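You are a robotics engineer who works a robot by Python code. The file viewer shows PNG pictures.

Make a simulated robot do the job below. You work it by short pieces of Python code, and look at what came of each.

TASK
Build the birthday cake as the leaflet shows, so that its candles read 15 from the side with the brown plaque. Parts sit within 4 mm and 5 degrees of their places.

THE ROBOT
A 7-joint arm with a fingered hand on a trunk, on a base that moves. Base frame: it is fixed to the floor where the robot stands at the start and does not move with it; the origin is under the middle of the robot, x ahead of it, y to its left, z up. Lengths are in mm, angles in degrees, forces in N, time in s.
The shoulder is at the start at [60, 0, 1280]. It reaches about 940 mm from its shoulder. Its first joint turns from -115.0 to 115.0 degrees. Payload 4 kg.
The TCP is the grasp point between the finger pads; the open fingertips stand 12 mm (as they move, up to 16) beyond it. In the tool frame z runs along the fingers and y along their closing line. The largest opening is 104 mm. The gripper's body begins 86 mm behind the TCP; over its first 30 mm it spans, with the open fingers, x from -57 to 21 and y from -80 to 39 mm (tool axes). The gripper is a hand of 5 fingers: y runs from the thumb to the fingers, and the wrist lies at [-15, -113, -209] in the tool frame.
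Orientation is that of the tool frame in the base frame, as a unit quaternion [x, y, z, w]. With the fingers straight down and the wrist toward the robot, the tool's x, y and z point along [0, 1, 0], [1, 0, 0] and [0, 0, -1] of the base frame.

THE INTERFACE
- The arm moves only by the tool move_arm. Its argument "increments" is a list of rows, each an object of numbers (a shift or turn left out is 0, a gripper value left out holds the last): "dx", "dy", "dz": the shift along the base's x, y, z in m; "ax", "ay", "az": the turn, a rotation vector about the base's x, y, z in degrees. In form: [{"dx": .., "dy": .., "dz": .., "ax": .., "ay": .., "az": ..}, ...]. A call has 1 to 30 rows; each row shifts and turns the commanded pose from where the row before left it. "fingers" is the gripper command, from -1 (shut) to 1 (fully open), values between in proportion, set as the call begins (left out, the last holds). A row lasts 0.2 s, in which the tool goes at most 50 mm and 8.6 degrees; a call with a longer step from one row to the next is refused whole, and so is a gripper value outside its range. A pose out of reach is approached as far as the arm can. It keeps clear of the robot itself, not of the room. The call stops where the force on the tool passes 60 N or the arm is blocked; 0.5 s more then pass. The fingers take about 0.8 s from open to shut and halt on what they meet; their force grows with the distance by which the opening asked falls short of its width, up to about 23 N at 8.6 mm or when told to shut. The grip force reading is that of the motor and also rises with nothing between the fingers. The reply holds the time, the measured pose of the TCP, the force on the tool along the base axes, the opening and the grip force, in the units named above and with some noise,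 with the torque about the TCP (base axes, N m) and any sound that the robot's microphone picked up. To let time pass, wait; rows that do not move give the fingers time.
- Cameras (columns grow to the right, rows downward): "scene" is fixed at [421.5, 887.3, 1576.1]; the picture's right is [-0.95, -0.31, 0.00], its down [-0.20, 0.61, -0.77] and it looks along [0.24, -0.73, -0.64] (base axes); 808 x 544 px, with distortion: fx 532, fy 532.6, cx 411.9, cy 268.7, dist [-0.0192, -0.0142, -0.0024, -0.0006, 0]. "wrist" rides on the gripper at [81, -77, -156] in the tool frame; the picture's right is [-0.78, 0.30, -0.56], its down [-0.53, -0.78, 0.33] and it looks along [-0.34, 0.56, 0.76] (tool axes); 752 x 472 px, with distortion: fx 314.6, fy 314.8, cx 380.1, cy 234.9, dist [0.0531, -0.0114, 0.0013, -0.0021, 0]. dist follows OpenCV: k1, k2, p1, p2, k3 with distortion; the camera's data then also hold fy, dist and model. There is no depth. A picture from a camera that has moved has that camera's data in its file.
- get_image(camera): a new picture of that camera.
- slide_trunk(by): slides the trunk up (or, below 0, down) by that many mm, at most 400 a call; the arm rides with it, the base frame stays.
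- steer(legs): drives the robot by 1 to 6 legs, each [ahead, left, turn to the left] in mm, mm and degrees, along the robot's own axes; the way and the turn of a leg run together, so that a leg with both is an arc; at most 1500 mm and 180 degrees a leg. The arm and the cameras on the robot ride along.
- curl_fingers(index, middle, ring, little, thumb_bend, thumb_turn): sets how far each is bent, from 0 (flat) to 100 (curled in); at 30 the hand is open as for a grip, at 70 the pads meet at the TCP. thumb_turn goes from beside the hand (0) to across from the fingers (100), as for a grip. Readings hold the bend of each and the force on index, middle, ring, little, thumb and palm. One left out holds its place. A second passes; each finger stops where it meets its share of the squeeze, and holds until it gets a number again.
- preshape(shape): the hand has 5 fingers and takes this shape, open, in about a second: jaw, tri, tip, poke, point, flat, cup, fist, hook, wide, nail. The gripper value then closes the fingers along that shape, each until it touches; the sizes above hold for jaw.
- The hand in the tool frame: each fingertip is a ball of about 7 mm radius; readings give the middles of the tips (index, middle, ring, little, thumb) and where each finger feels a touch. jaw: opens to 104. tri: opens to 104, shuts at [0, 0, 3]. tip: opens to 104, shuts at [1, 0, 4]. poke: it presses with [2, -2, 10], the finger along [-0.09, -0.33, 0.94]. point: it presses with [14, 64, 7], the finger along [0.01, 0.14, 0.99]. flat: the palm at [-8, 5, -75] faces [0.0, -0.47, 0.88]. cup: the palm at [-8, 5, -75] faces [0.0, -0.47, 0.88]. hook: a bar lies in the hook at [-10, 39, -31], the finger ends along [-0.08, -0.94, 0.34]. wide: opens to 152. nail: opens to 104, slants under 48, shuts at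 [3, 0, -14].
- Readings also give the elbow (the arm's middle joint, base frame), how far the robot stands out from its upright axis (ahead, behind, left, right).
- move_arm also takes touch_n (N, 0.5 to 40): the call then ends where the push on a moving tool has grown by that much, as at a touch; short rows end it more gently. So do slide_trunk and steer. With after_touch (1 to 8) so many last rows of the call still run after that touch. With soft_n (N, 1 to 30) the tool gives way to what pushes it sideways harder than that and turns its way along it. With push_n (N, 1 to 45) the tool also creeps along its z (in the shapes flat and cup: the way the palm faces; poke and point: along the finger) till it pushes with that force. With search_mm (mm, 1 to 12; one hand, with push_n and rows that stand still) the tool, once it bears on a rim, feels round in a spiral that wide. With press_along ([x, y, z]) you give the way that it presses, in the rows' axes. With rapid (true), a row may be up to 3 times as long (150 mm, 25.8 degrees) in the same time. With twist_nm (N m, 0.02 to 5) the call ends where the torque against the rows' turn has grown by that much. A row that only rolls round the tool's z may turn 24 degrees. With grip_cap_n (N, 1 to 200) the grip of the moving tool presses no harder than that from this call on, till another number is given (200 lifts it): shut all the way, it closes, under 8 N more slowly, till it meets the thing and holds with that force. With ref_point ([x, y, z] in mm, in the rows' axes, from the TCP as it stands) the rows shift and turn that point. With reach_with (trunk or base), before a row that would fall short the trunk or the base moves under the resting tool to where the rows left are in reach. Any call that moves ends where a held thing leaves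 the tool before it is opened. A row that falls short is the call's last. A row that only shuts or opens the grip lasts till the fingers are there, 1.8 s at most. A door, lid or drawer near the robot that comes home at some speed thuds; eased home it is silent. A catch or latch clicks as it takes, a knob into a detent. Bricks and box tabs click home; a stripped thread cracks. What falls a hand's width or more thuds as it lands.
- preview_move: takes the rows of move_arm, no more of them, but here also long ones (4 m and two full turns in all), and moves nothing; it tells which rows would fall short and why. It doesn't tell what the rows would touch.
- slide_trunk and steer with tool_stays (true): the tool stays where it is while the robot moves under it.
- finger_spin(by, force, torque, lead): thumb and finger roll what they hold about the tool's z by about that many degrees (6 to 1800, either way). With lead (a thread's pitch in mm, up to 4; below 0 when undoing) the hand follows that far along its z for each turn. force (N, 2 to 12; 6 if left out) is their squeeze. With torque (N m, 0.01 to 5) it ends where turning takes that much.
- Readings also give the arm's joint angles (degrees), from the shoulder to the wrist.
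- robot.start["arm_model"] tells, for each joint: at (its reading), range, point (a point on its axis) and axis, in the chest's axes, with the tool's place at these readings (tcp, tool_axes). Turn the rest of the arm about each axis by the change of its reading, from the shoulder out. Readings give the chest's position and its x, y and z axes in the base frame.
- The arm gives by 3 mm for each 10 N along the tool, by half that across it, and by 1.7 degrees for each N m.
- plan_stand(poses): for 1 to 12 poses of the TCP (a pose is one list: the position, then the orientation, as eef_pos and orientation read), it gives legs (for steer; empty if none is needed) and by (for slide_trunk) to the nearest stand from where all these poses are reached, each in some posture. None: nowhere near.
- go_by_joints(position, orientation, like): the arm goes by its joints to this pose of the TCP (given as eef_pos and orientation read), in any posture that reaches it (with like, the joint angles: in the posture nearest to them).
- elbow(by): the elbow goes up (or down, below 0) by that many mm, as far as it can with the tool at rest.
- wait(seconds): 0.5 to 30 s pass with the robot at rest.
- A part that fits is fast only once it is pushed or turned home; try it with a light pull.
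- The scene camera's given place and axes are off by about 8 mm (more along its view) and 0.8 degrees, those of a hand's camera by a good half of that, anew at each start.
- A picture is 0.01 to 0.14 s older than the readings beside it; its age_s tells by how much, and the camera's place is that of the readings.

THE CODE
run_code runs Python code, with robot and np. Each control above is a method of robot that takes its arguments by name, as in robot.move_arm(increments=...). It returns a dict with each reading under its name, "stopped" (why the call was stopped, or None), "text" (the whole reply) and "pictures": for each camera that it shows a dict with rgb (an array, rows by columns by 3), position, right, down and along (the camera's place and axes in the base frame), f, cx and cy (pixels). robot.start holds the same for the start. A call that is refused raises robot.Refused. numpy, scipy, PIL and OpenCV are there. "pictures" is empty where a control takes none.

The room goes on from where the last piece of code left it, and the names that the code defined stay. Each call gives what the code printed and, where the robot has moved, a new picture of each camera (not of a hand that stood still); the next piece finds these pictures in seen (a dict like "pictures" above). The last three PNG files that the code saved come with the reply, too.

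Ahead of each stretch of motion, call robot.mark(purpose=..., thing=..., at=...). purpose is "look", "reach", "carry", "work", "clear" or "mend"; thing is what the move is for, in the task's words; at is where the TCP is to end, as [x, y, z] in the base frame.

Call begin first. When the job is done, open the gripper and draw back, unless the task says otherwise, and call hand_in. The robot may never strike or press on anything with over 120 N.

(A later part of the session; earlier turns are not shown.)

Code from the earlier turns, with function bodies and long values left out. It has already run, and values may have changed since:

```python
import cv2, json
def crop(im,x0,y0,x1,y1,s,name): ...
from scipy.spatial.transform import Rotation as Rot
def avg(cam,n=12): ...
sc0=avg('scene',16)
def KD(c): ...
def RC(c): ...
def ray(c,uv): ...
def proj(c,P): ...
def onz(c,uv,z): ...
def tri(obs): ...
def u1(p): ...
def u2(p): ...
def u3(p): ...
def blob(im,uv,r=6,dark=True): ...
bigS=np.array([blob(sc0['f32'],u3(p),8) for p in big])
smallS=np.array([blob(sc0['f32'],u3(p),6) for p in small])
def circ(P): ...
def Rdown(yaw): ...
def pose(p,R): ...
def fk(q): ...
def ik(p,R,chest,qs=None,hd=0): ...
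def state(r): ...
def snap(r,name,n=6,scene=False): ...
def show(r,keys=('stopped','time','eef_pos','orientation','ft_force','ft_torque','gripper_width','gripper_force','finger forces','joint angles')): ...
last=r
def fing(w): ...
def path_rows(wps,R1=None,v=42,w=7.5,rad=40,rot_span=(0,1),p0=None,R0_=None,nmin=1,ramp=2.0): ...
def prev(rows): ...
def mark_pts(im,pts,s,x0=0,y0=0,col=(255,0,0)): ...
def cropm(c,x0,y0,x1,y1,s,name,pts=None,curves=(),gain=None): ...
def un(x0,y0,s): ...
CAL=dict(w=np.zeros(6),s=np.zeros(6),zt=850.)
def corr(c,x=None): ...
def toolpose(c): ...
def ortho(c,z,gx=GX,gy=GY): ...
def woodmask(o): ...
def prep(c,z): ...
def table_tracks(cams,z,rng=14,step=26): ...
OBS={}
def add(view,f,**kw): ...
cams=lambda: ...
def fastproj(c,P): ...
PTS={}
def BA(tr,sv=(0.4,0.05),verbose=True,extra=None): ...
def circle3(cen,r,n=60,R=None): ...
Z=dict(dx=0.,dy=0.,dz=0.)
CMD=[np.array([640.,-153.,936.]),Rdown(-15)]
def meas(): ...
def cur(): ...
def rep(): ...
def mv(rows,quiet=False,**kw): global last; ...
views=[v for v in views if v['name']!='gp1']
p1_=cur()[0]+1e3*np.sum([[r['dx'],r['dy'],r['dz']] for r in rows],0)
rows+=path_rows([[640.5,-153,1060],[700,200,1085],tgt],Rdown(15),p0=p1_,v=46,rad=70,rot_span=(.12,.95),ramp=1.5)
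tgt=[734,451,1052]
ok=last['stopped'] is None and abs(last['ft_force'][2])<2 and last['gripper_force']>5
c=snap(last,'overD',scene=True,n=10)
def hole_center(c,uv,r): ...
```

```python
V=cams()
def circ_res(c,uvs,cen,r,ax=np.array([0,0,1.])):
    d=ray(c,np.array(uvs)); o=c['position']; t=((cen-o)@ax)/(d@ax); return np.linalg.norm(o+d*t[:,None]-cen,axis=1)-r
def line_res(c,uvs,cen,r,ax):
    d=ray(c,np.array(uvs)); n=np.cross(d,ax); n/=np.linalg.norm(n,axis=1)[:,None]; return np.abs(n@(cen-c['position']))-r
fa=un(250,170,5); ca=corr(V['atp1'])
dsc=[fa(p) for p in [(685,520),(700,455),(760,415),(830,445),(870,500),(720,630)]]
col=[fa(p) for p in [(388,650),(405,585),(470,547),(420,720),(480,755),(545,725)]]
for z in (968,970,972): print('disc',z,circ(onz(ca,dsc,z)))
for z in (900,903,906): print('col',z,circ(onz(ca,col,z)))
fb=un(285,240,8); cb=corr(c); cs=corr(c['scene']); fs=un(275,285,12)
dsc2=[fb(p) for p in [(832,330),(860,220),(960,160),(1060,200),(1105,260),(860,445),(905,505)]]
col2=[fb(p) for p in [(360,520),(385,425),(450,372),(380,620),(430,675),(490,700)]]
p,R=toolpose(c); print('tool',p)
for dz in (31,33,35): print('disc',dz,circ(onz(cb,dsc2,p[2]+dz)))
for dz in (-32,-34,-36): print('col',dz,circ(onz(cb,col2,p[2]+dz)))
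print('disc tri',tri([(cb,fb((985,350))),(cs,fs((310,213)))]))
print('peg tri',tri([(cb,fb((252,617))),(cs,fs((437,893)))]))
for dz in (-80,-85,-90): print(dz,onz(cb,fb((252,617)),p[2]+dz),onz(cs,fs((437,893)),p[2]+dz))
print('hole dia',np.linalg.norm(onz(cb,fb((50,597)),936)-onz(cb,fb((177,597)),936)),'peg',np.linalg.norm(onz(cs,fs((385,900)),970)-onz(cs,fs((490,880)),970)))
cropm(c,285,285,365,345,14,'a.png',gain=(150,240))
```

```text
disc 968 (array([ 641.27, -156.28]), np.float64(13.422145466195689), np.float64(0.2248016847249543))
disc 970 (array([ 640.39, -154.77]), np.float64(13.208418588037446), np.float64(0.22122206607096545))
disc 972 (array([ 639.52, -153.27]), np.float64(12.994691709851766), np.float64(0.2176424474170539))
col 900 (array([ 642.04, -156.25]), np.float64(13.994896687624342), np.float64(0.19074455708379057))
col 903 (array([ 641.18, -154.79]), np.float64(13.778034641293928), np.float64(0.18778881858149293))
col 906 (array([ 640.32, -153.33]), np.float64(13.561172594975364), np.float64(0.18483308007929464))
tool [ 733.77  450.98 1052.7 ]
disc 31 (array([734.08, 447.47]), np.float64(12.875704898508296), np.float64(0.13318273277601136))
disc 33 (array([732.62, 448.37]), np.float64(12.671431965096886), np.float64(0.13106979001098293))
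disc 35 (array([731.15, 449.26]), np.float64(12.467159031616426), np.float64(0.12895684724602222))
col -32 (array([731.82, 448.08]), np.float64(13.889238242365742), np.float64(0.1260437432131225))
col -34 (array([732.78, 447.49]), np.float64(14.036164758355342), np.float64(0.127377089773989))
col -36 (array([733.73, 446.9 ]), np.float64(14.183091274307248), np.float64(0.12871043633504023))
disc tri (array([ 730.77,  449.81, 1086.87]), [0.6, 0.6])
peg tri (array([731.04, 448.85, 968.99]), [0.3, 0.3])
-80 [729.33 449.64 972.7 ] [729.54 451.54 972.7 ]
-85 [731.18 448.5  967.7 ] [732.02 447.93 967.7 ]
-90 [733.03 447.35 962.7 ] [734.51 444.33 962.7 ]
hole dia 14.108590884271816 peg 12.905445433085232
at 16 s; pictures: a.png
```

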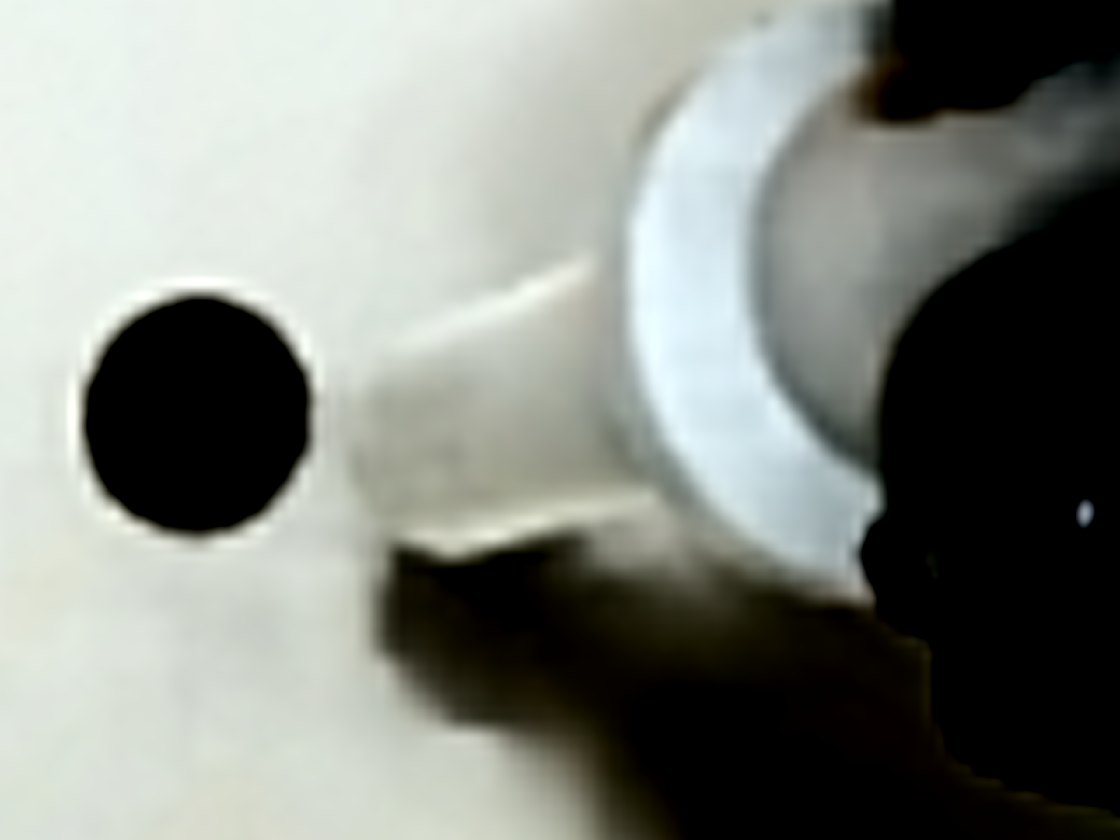

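```python
tgt=CMD[0]+[2.7,6.4,-21]
robot.mark(purpose='carry',thing='pillar',at=[736.7,457.4,973])
mv(path_rows([tgt],v=10,ramp=1.2))
c=snap(last,'nearD',scene=True,n=8); p,R=toolpose(c); print(p)
cb=corr(c); cs=corr(c['scene'])
cropm(c,280,275,360,345,12,'a.png',proj(cb,PTS['hD']),[proj(cb,circle3(p+[-2.5,-2.4,-84],6.2))],gain=(100,240))
cropm(c['scene'],290,340,335,390,18,'b.png',proj(cs,PTS['hD']),[proj(cs,circle3(p+[-2.5,-2.4,-84],6.2))])
```

```text
t 16.9 stop None p [ 736.   457.8 1032.2] cmd [ 736.7  457.4 1031. ] yaw 15.1 z [-0.2  0.3] F [-0.3, 0.2, -0.8] T [0.01, -0.01, -0.03] w 7.0 g 13.5 ff [5.6, 8.2, 0.0, 0.0, 12.8, 0.0] q [-35.  54.  -1.  81. -45.  14.  61.]
   | touch: [[6.9, 2.6, 5.0], [-6.8, 6.6, 3.4], -, -, [-0.4, -9.8, 2.8]]
[ 735.64  456.06 1031.5 ]
at 17 s; pictures: scene, wrist, a.png, b.png
```

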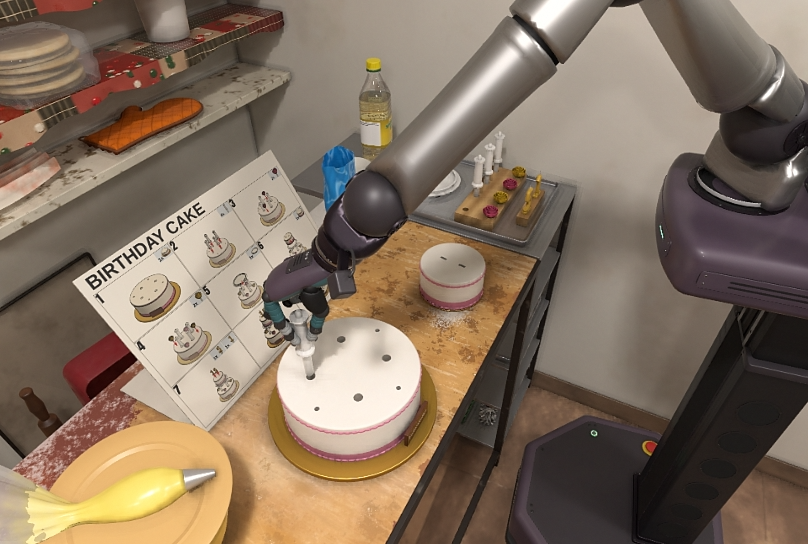

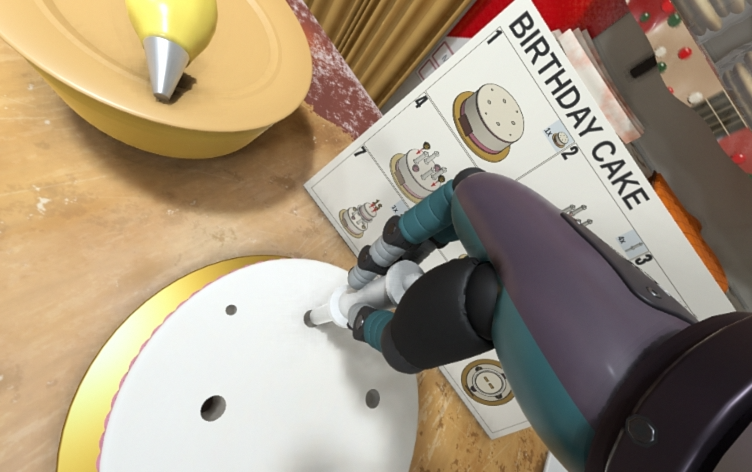

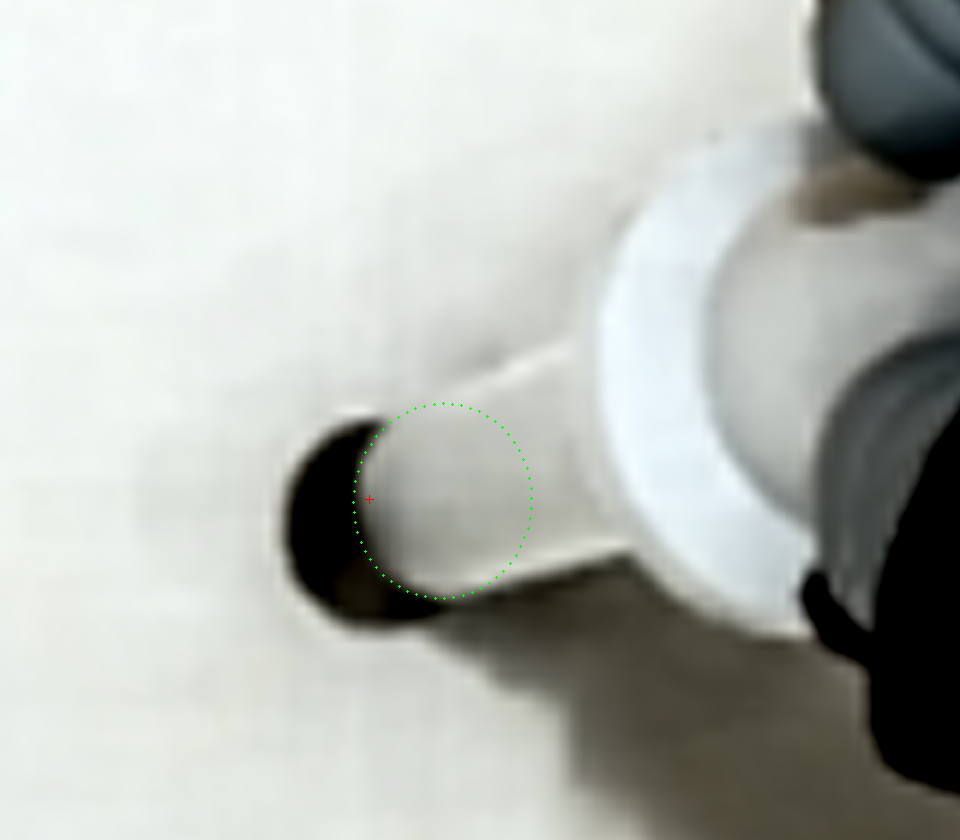

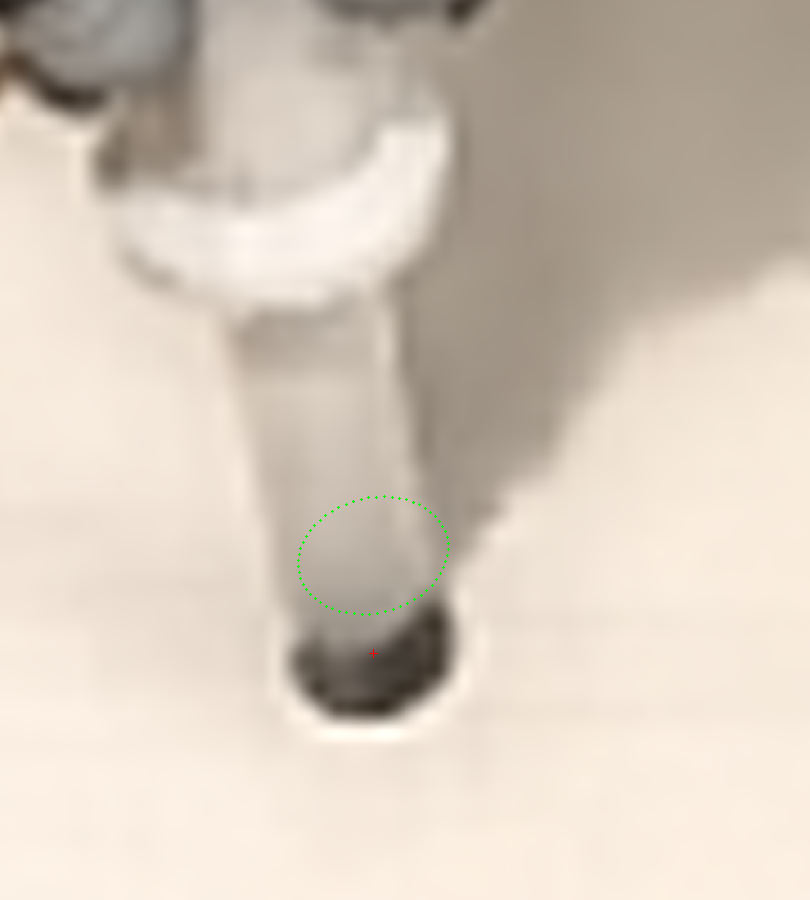

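```python
def down(d,step=5.,dx=0,dy=0):
    n=int(np.ceil(abs(d)/step)); return [dict(dx=dx/n/1e3,dy=dy/n/1e3,dz=-d/n/1e3) for i in range(n)]
robot.mark(purpose='carry',thing='pillar',at=[736.7,457.4,973])
mv(down(62),touch_n=4)
c=snap(last,'inD',scene=True,n=6); p,R=toolpose(c); print(p)
cropm(c,260,230,440,370,6,'a.png')
cropm(c['scene'],270,300,350,400,10,'b.png')
```

```text
t 20.3 stop stopped in row 13: the force on the tool changed by as much as was asked; the commanded pose now lies on the row's line, as far along as the tool got p [736.7 459.2 972.7] cmd [736.7 459.2 972.7] yaw 15.1 z [-0.1  0.4] F [-2.8, 1.1, 1.0] T [0.02, 0.04, 0.02] w 7.8 g 13.8 ff [9.0, 9.2, 0.0, 0.0, 13.8, 0.1] q [-39.  61.  -8.  79. -45.   8.  66.]
   | touch: [[5.2, 3.3, 4.1], [-7.1, 6.1, 4.0], -, -, [0.4, -9.9, 3.2]]
   | stopped in row 13: the force on the tool changed by as much as was asked; the commanded pose now lies on the row's line, as far along as the tool got
[736.57 455.95 972.06]
at 20 s; pictures: scene, wrist, a.png, b.png
```

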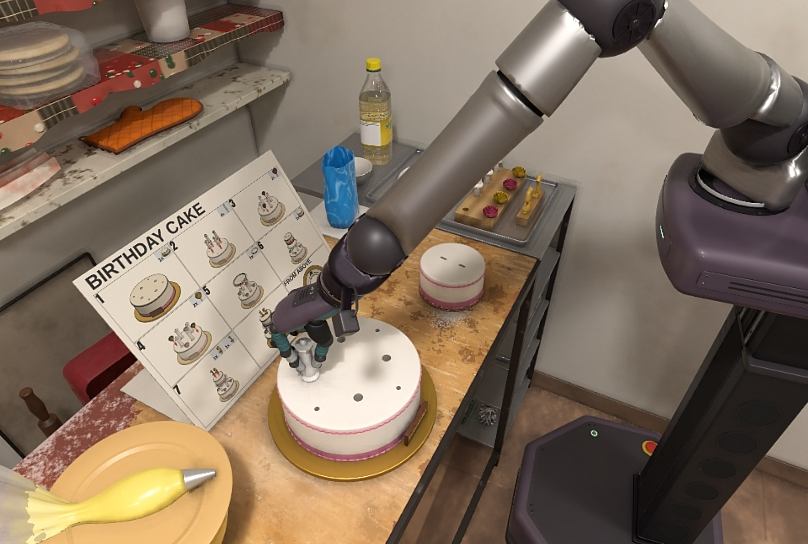

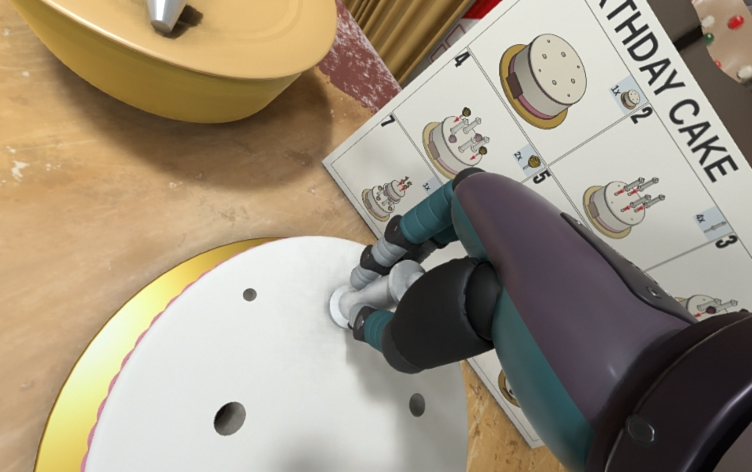

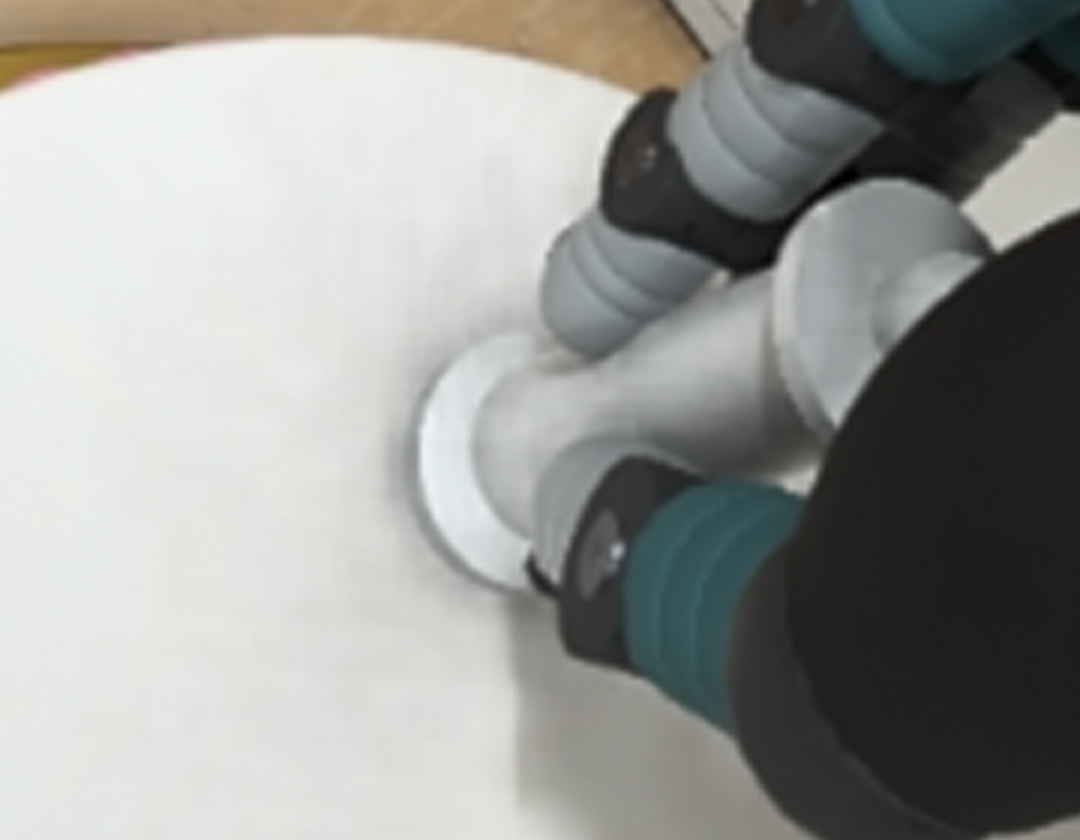

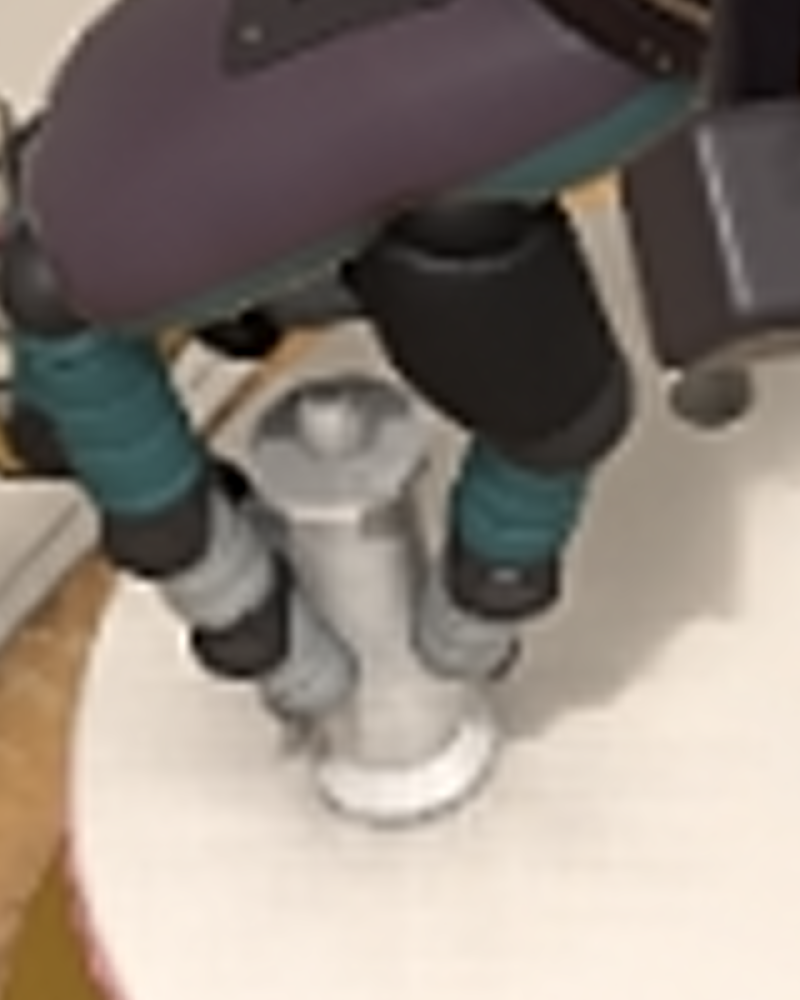

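```python
def mv(rows,quiet=False,**kw):
    global last
    assert len(rows)<=30,len(rows)
    last=robot.move_arm(increments=rows,**kw)
    P=[CMD[0]];Rs=[CMD[1]]
    for r_ in rows:
        P.append(P[-1]+1e3*np.array([r_.get(k,0) for k in('dx','dy','dz')])); Rs.append(Rot.from_rotvec([r_.get(k,0) for k in('ax','ay','az')],degrees=True)*Rs[-1])
    CMD[0],CMD[1]=P[-1],Rs[-1]
    p,R=meas()
    if last['stopped'] and 'on the row' in last['stopped']:
        Q=np.concatenate([np.linspace(P[i],P[i+1],30) for i in range(len(P)-1)]); k=np.argmin(np.linalg.norm(Q-p,axis=1)); CMD[0]=Q[k]; CMD[1]=Rs[min(k//30+1,len(Rs)-1)]
    elif last['stopped'] or 'push_n' in kw or 'soft_n' in kw or np.linalg.norm(p-CMD[0])>6:
        CMD[0]=p
        if (R*CMD[1].inv()).magnitude()>np.radians(1.0): CMD[1]=R
    if not quiet: rep()
    return last
CMD[0]=np.array([736.7,457.4,972.4])
robot.mark(purpose='work',thing='pillar',at=[736.7,457.4,970])
mv(down(3,1.5)+[Z,Z])
c=snap(last,'inD2',scene=True,n=6); p,R=toolpose(c); print(p)
cropm(c,260,230,440,370,6,'a.png')
cropm(c,350,20,752,330,3.5,'b.png')
```

```text
t 21.3 stop None p [736.1 457.3 972.2] cmd [736.7 457.4 969.4] yaw 15.1 z [-0.1  0.5] F [-3.2, 0.5, 5.7] T [-0.02, 0.05, -0.03] w 7.6 g 14.4 ff [8.9, 9.6, 0.1, 0.0, 15.0, 0.0] q [-40.  62.  -9.  78. -45.   8.  66.]
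   | mean force: [-2.17, 0.23, 5.44]
   | touch: [[5.2, 3.4, 3.4], [-8.8, 7.3, 4.3], -, -, [0.5, -10.3, 2.7]]
[735.92 456.2  972.  ]
at 21 s; pictures: scene, wrist, a.png, b.png
```

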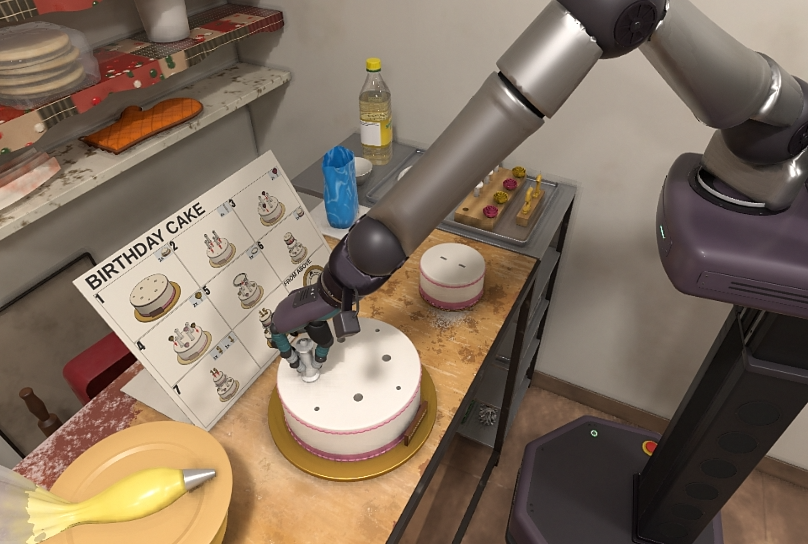

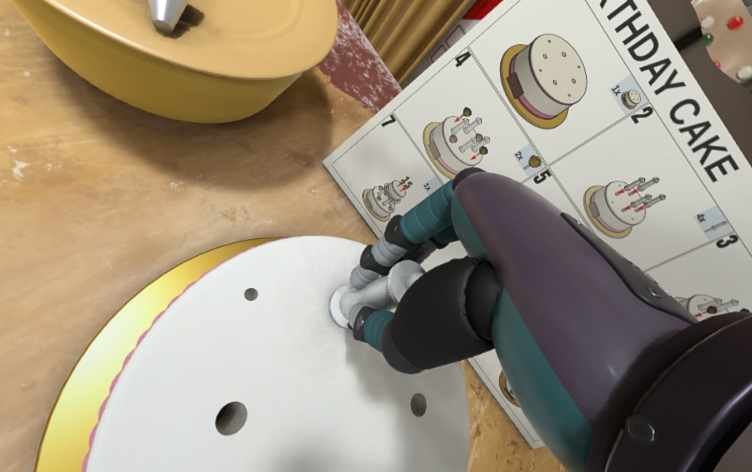

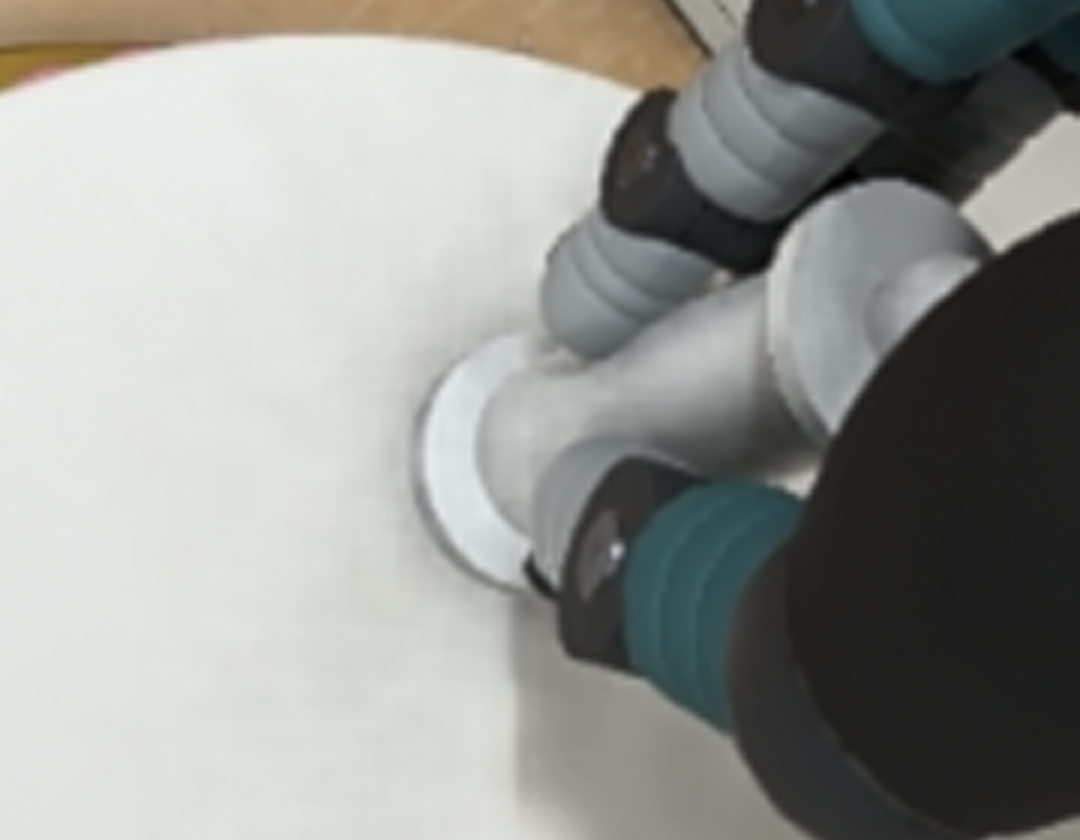

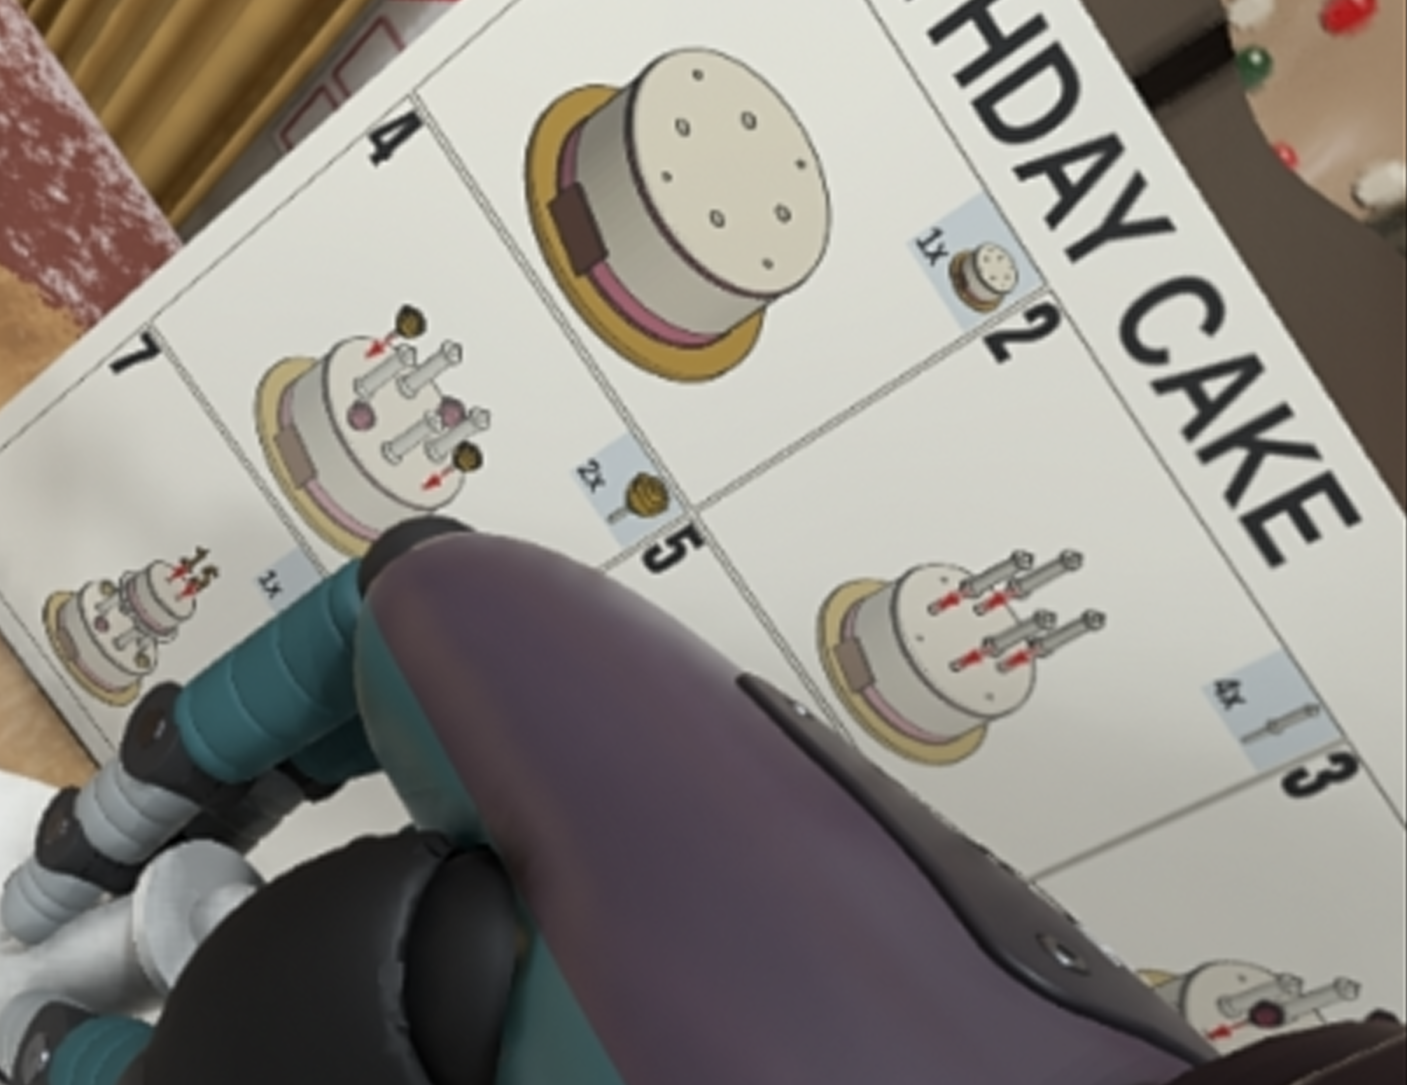

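```python
V=cams()
def add_holes(v,keys,z=None):
    cc=corr(v)
    for k in keys:
        P=PTS[k] if k in PTS else onz(corr(sc0),OBS[k]['scene'],PTS['hB'][2]); uv=proj(cc,P)
        rad=(7 if k in('hA','hB','hC','hD') else 3.7)*314/((P-cc['position'])@cc['along'])
        rr=int(rad*1.35+5)
        if rr<uv[0]<751-rr and rr<uv[1]<471-rr:
            OBS[k][v['name']]=hole_center(v,uv,rr)
for n in ('nearD','inD','inD2'): add_holes(V[n],['hB','hC','hL'])
def refit(verbose=False,show=()):
    use=[v for v in views if v['name'] in ('start','stand','overp1','atp1','overD','nearD','inD') or v.get('table')]
    global TR
    if 'TR' not in globals() or refit.n!=len(use): TR=table_tracks(use+[sc0],CAL['zt']); refit.n=len(use)
    BA(TR,sv=(0.7,0.06),verbose=verbose)
    for k in show: print(k,PTS[k])
refit.n=0
refit(show=['p2','p3','p4','hA' if 'hA' in PTS else 'hB','hC','hD','hL']); print(CAL)
def off(yaw,v): return Rdown(yaw).apply(v)
def go_pillar(k,yaw=-15):
    g=PTS[k].copy()+off(yaw,[1.3,2.8,0]); g[2]=936; p=cur()[0]
    rows=[Z]+path_rows([[p[0],p[1],1085],[(p[0]+g[0])/2,(p[1]+g[1])/2,1085],[g[0],g[1],1055],g],Rdown(yaw),v=46,rad=45,rot_span=(.15,.8),ramp=2.5)
    return g,rows
g,rows=go_pillar('p2'); print(g,len(rows)); t=prev(rows)
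if 'every row is in reach' in t:
    robot.mark(purpose='clear',thing='pillar',at=[736.7,457.4,1045])
    mv(rows[:4],fingers=fing(56)) if False else None
    robot.mark(purpose='reach',thing='pillar',at=g.tolist())
    mv(rows,fingers=fing(56))
    c=snap(last,'atp2',scene=True); cc=corr(c)
    cropm(c,250,170,480,400,5,'a.png',None,[proj(cc,circle3(PTS['p2']+[0,0,1.5],13)),proj(cc,circle3(PTS['p2']-[0,0,64],13.7))])
    cropm(c['scene'],270,300,430,420,7,'b.png')
```

```text
p2 [ 630.64 -221.68  968.44]
p3 [ 619.9  -288.82  969.15]
p4 [ 608.99 -355.34  968.48]
hB [650.62 466.86 935.94]
hC [721.11 369.96 934.86]
hD [733.77 453.69 935.78]
hL [699.15 503.74 935.89]
{'w': array([ 5.51,  2.19,  1.85, -0.31, -0.5 , -0.1 ]), 's': array([-5.49, -3.05,  0.7 , -0.44, -0.14, -0.08]), 'zt': np.float64(840.8211146502862)}
[ 633.68 -221.15  936.  ] 23
preview: every row is in reach
fingertips at the last pose, as now bent (base frame): [[640.0, -213.0, 932.0], [640.0, -232.0, 932.0], [622.0, -243.0, 1001.0], [618.0, -255.0, 1007.0], [619.0, -216.0, 933.0]]
t 29.6 stop None p [ 633.8 -219.8  936.5] cmd [ 633.68 -221.15  936.  ] yaw -15.1 z [-0.1  0.2] F [0.2, 0.4, -0.2] T [0.0, 0.01, 0.01] w 55.6 g 0.0 ff [0.0, 0.0, 0.0, 0.1, 0.1, 0.0] q [ 54.  60.  13.  93. -65. -10.  32.]
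at 30 s; pictures: scene, wrist, a.png, b.png
```

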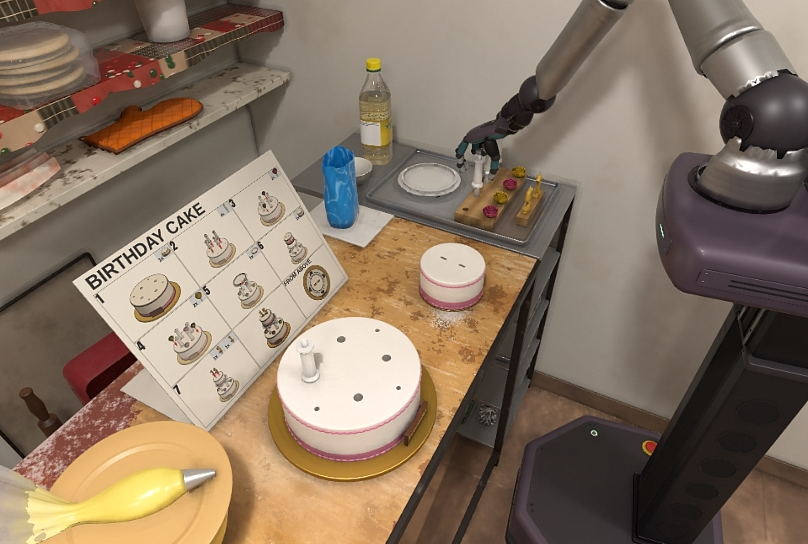

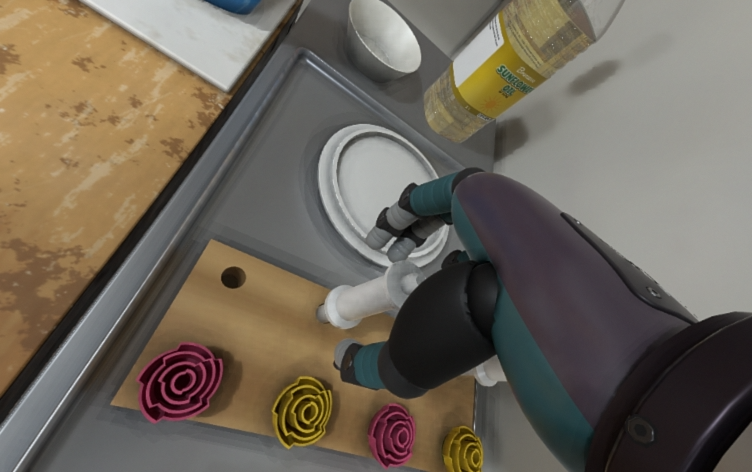

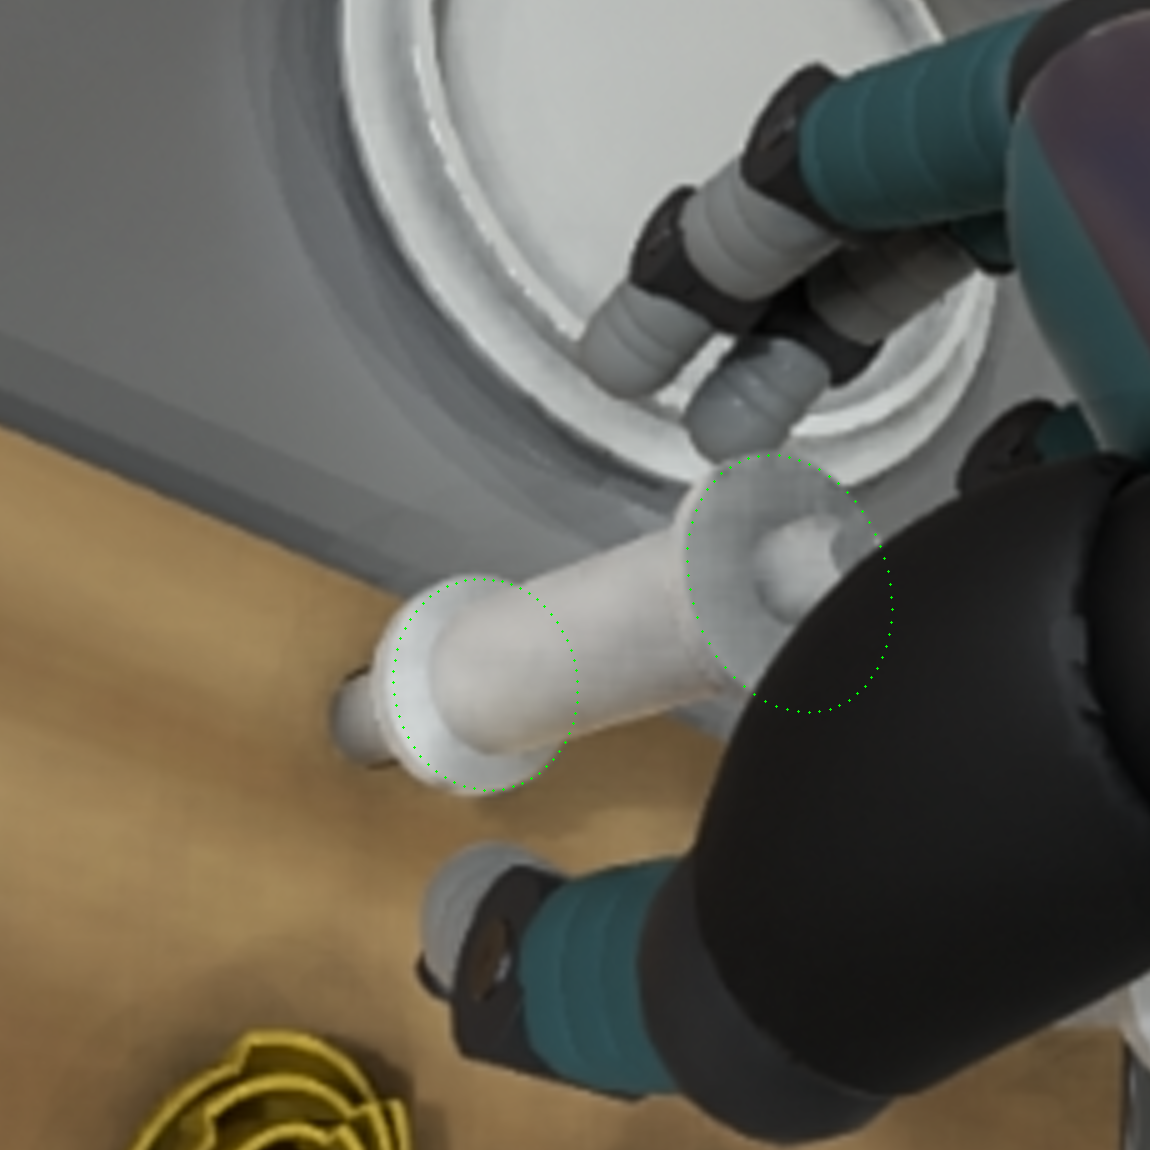

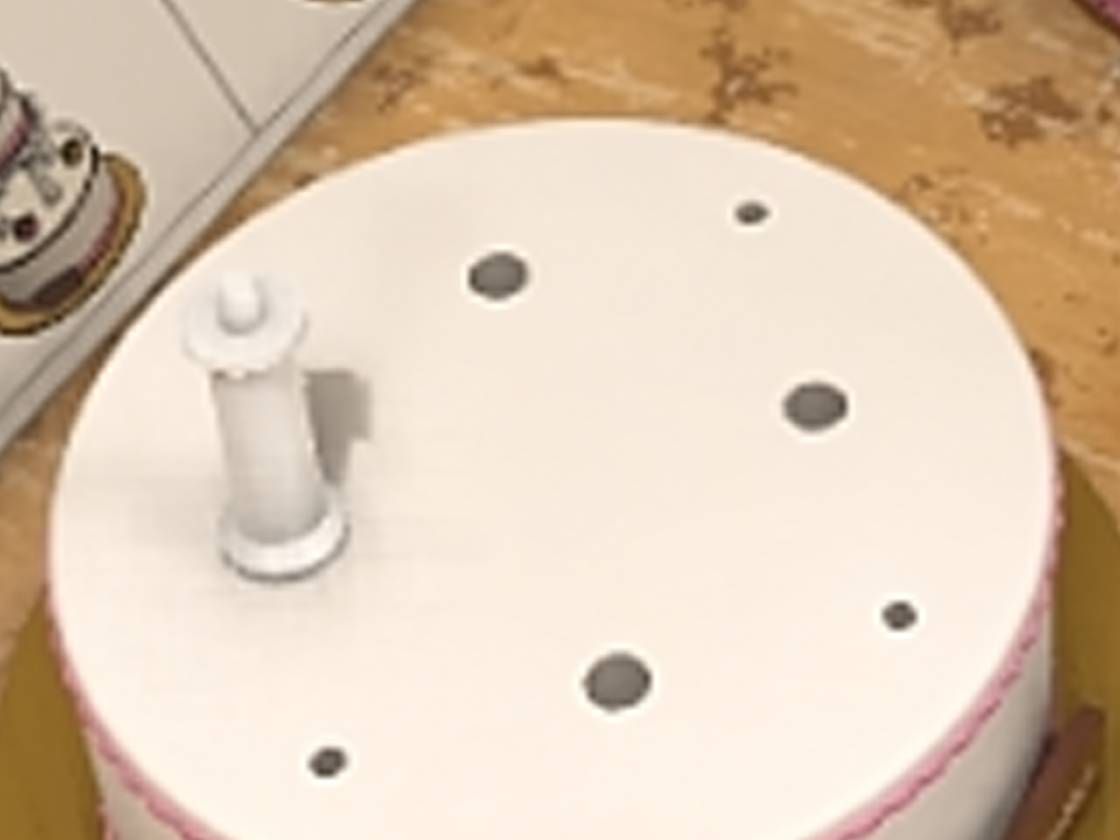

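```python
def carry_pillar(hk,yaw=15):
    p=cur()[0]; tgt=PTS[hk]+[2.4,3.5,0]; tgt[2]=1036
    robot.mark(purpose='reach',thing='pillar',at=p.tolist())
    mv([Z],fingers=-1,grip_cap_n=14)
    if last['gripper_force']<5 or min(last['finger forces'][0],last['finger forces'][1],last['finger forces'][4])<1.5: print('check grip'); return None
    up=[dict(dx=0.,dy=0.,dz=d/1e3) for d in (6,12,18)]
    rows=up+path_rows([[p[0],p[1],1075],[(p[0]+tgt[0])/2,(p[1]+tgt[1])/2,1080],[tgt[0],tgt[1]-15,1065],tgt],Rdown(yaw),p0=p+[0,0,36],v=46,rad=50,rot_span=(.12,.9))
    if 'every row is in reach' not in prev(rows): return None
    robot.mark(purpose='carry',thing='pillar',at=[tgt[0],tgt[1],972])
    mv(rows)
    c=snap(last,'near'+hk,scene=True,n=8); return c
def pillar_pics(c,hk):
    p,R=toolpose(c); cb=corr(c); cs=corr(c['scene']); q=p+R.apply([-1.7,-3,84])
    u=proj(cs,PTS[hk])
    cropm(c,275,245,425,350,8,'a.png',proj(cb,PTS[hk]),[proj(cb,circle3(q,6.2)),proj(cb,circle3(q+[0,0,52],13.8)),proj(cb,circle3(q+[0,0,118],12.7))],gain=(60,240))
    cropm(c['scene'],u[0]-30,u[1]-75,u[0]+25,u[1]+15,12,'b.png',u,[proj(cs,circle3(q,6.2))])
c=carry_pillar('hB')
if c: pillar_pics(c,'hB')
```

```text
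t 31.9 stop None p [ 633.9 -219.8  935.5] cmd [ 633.68 -221.15  936.  ] yaw -15.1 z [-0.1  0.2] F [0.3, -0.5, 0.3] T [0.04, -0.04, 0.0] w 9.6 g 12.7 ff [4.4, 6.2, 0.0, 0.0, 10.7, 0.0] q [ 54.  60.  13.  93. -65. -10.  32.]
   | mean force: [0.04, -0.06, 0.21]
   | touch: [[6.0, 5.3, 3.9], [-6.4, 6.9, 4.6], -, -, [-0.4, -10.0, 2.4]]
preview: every row is in reach
fingertips at the last pose, as now bent (base frame): [[659.0, 483.0, 1032.0], [665.0, 466.0, 1032.0], [652.0, 445.0, 1094.0], [654.0, 434.0, 1100.0], [637.0, 467.0, 1033.0]]
t 37.8 stop None p [ 651.9  471.3 1037. ] cmd [ 653.02  470.36 1036.  ] yaw 15.0 z [-0.   0.3] F [-0.3, 0.0, -0.7] T [0.04, -0.04, 0.02] w 9.6 g 14.1 ff [5.8, 8.8, 0.0, 0.0, 13.1, 0.0] q [  -6.   61.   52.   95. -105.   47.   95.]
   | touch: [[4.1, 4.4, 3.8], [-8.2, 7.1, 4.2], -, -, [-1.5, -10.6, 2.8]]
at 38 s; pictures: scene, wrist, a.png, b.png
```

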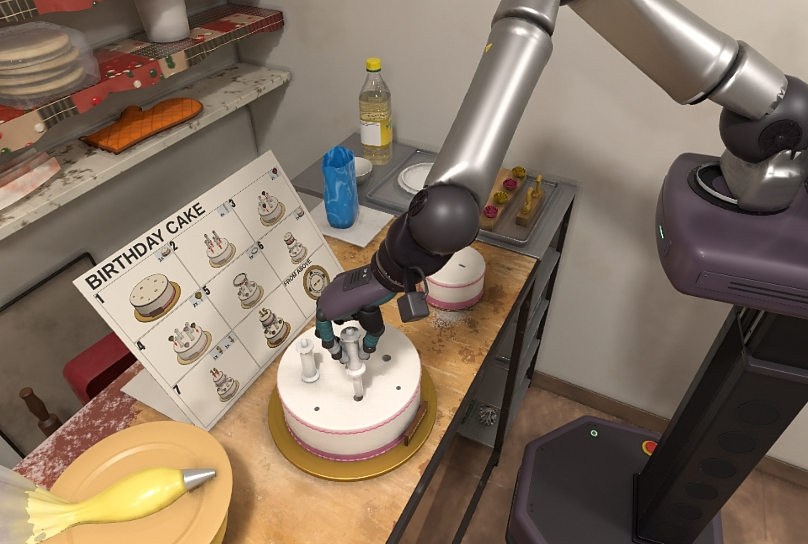

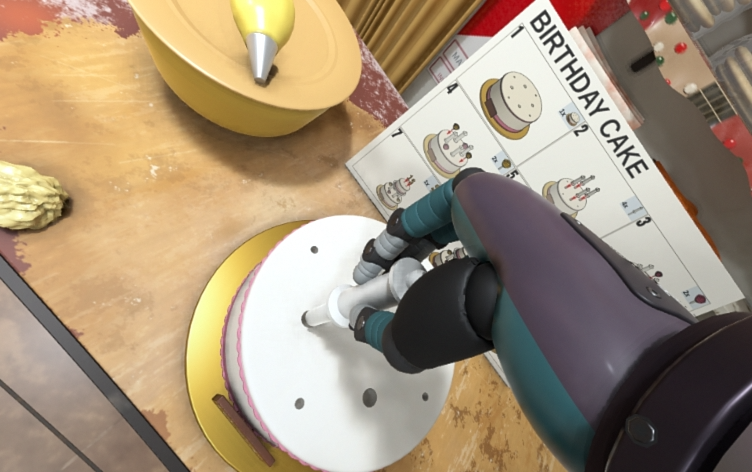

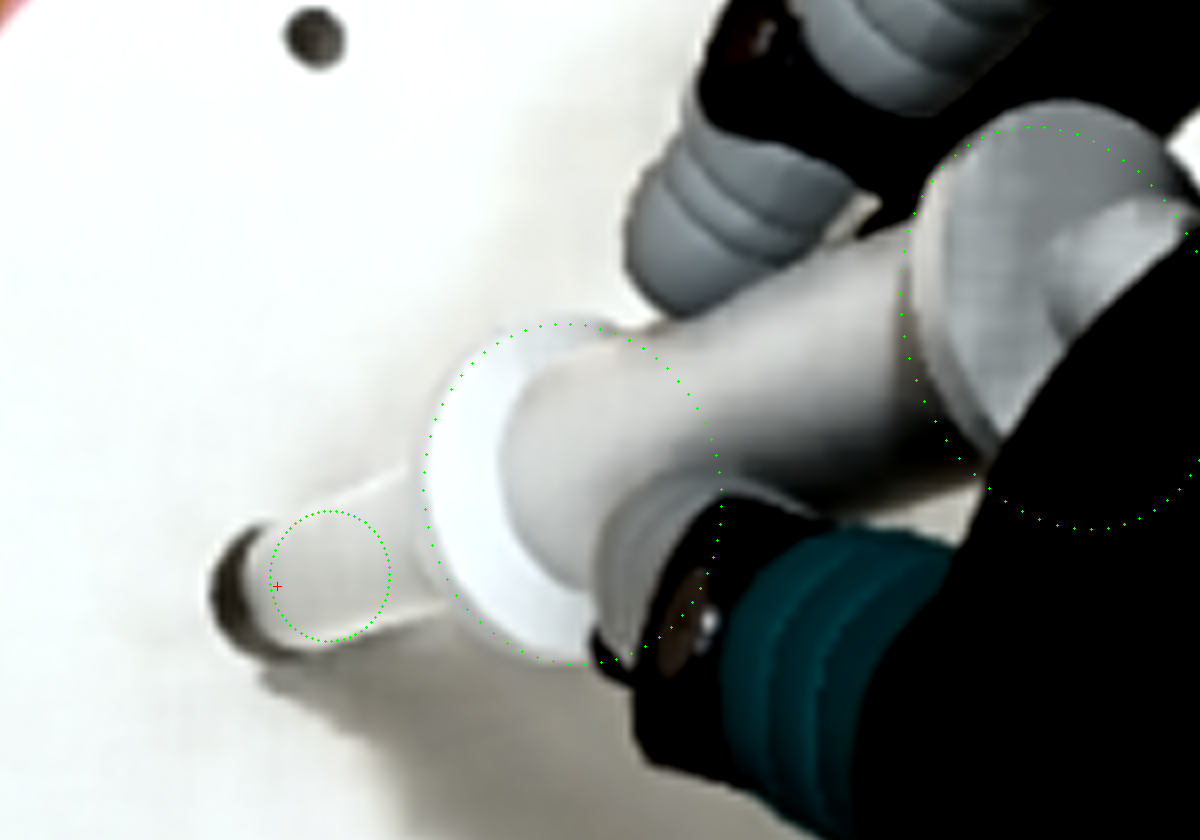

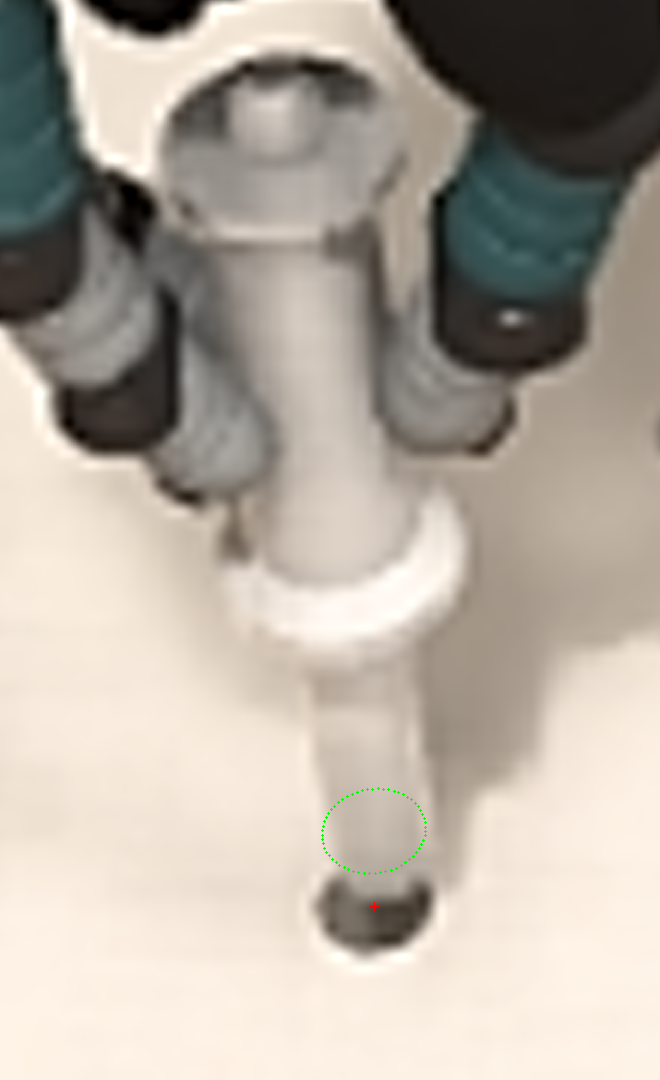

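```python
def insert_pillar(c,peg_uv,hole_uv,zend=972.3):
    p,R=toolpose(c); cb=corr(c); f=un(275,245,8)
    peg=onz(cb,f(peg_uv),p[2]-84); hole=onz(cb,f(hole_uv),936); shaft=p+R.apply([-1.7,-3,0])
    d1=(hole-peg)[:2]; d2=(hole-shaft)[:2]; print('peg->hole',d1,'shaft->hole',d2)
    z=cur()[0][2]; d2=d2*0.7
    rows=down(10,5,*d1)+down(12,6)+down(z-22-zend+3,5,*(d2-d1))
    robot.mark(purpose='carry',thing='pillar',at=[float(cur()[0][0]+d2[0]),float(cur()[0][1]+d2[1]),zend])
    mv(rows,touch_n=6)
insert_pillar(c,(307,583),(275,592))
c=snap(last,'inB',scene=True,n=6); p,R=toolpose(c); print(p)
cropm(c,260,230,440,370,5,'a.png')
cropm(c['scene'],270,300,430,420,6,'b.png')
```

```text
peg->hole [ 2.45 -1.27] shaft->hole [0.06 0.5 ]
t 41.2 stop None p [652.8 471.5 971.9] cmd [653.06 470.71 969.3 ] yaw 15.0 z [0.3 0.2] F [-0.4, -1.1, 4.3] T [-0.06, -0.06, -0.02] w 9.7 g 13.9 ff [5.9, 11.4, 0.1, 0.1, 15.3, 0.1] q [  -8.   69.   48.   92. -115.   46.  103.]
   | touch: [[5.3, 5.3, 2.9], [-7.4, 6.8, 6.3], -, -, [-0.9, -11.2, 2.9]]
[653.59 470.55 971.19]
at 41 s; pictures: scene, wrist, a.png, b.png
```

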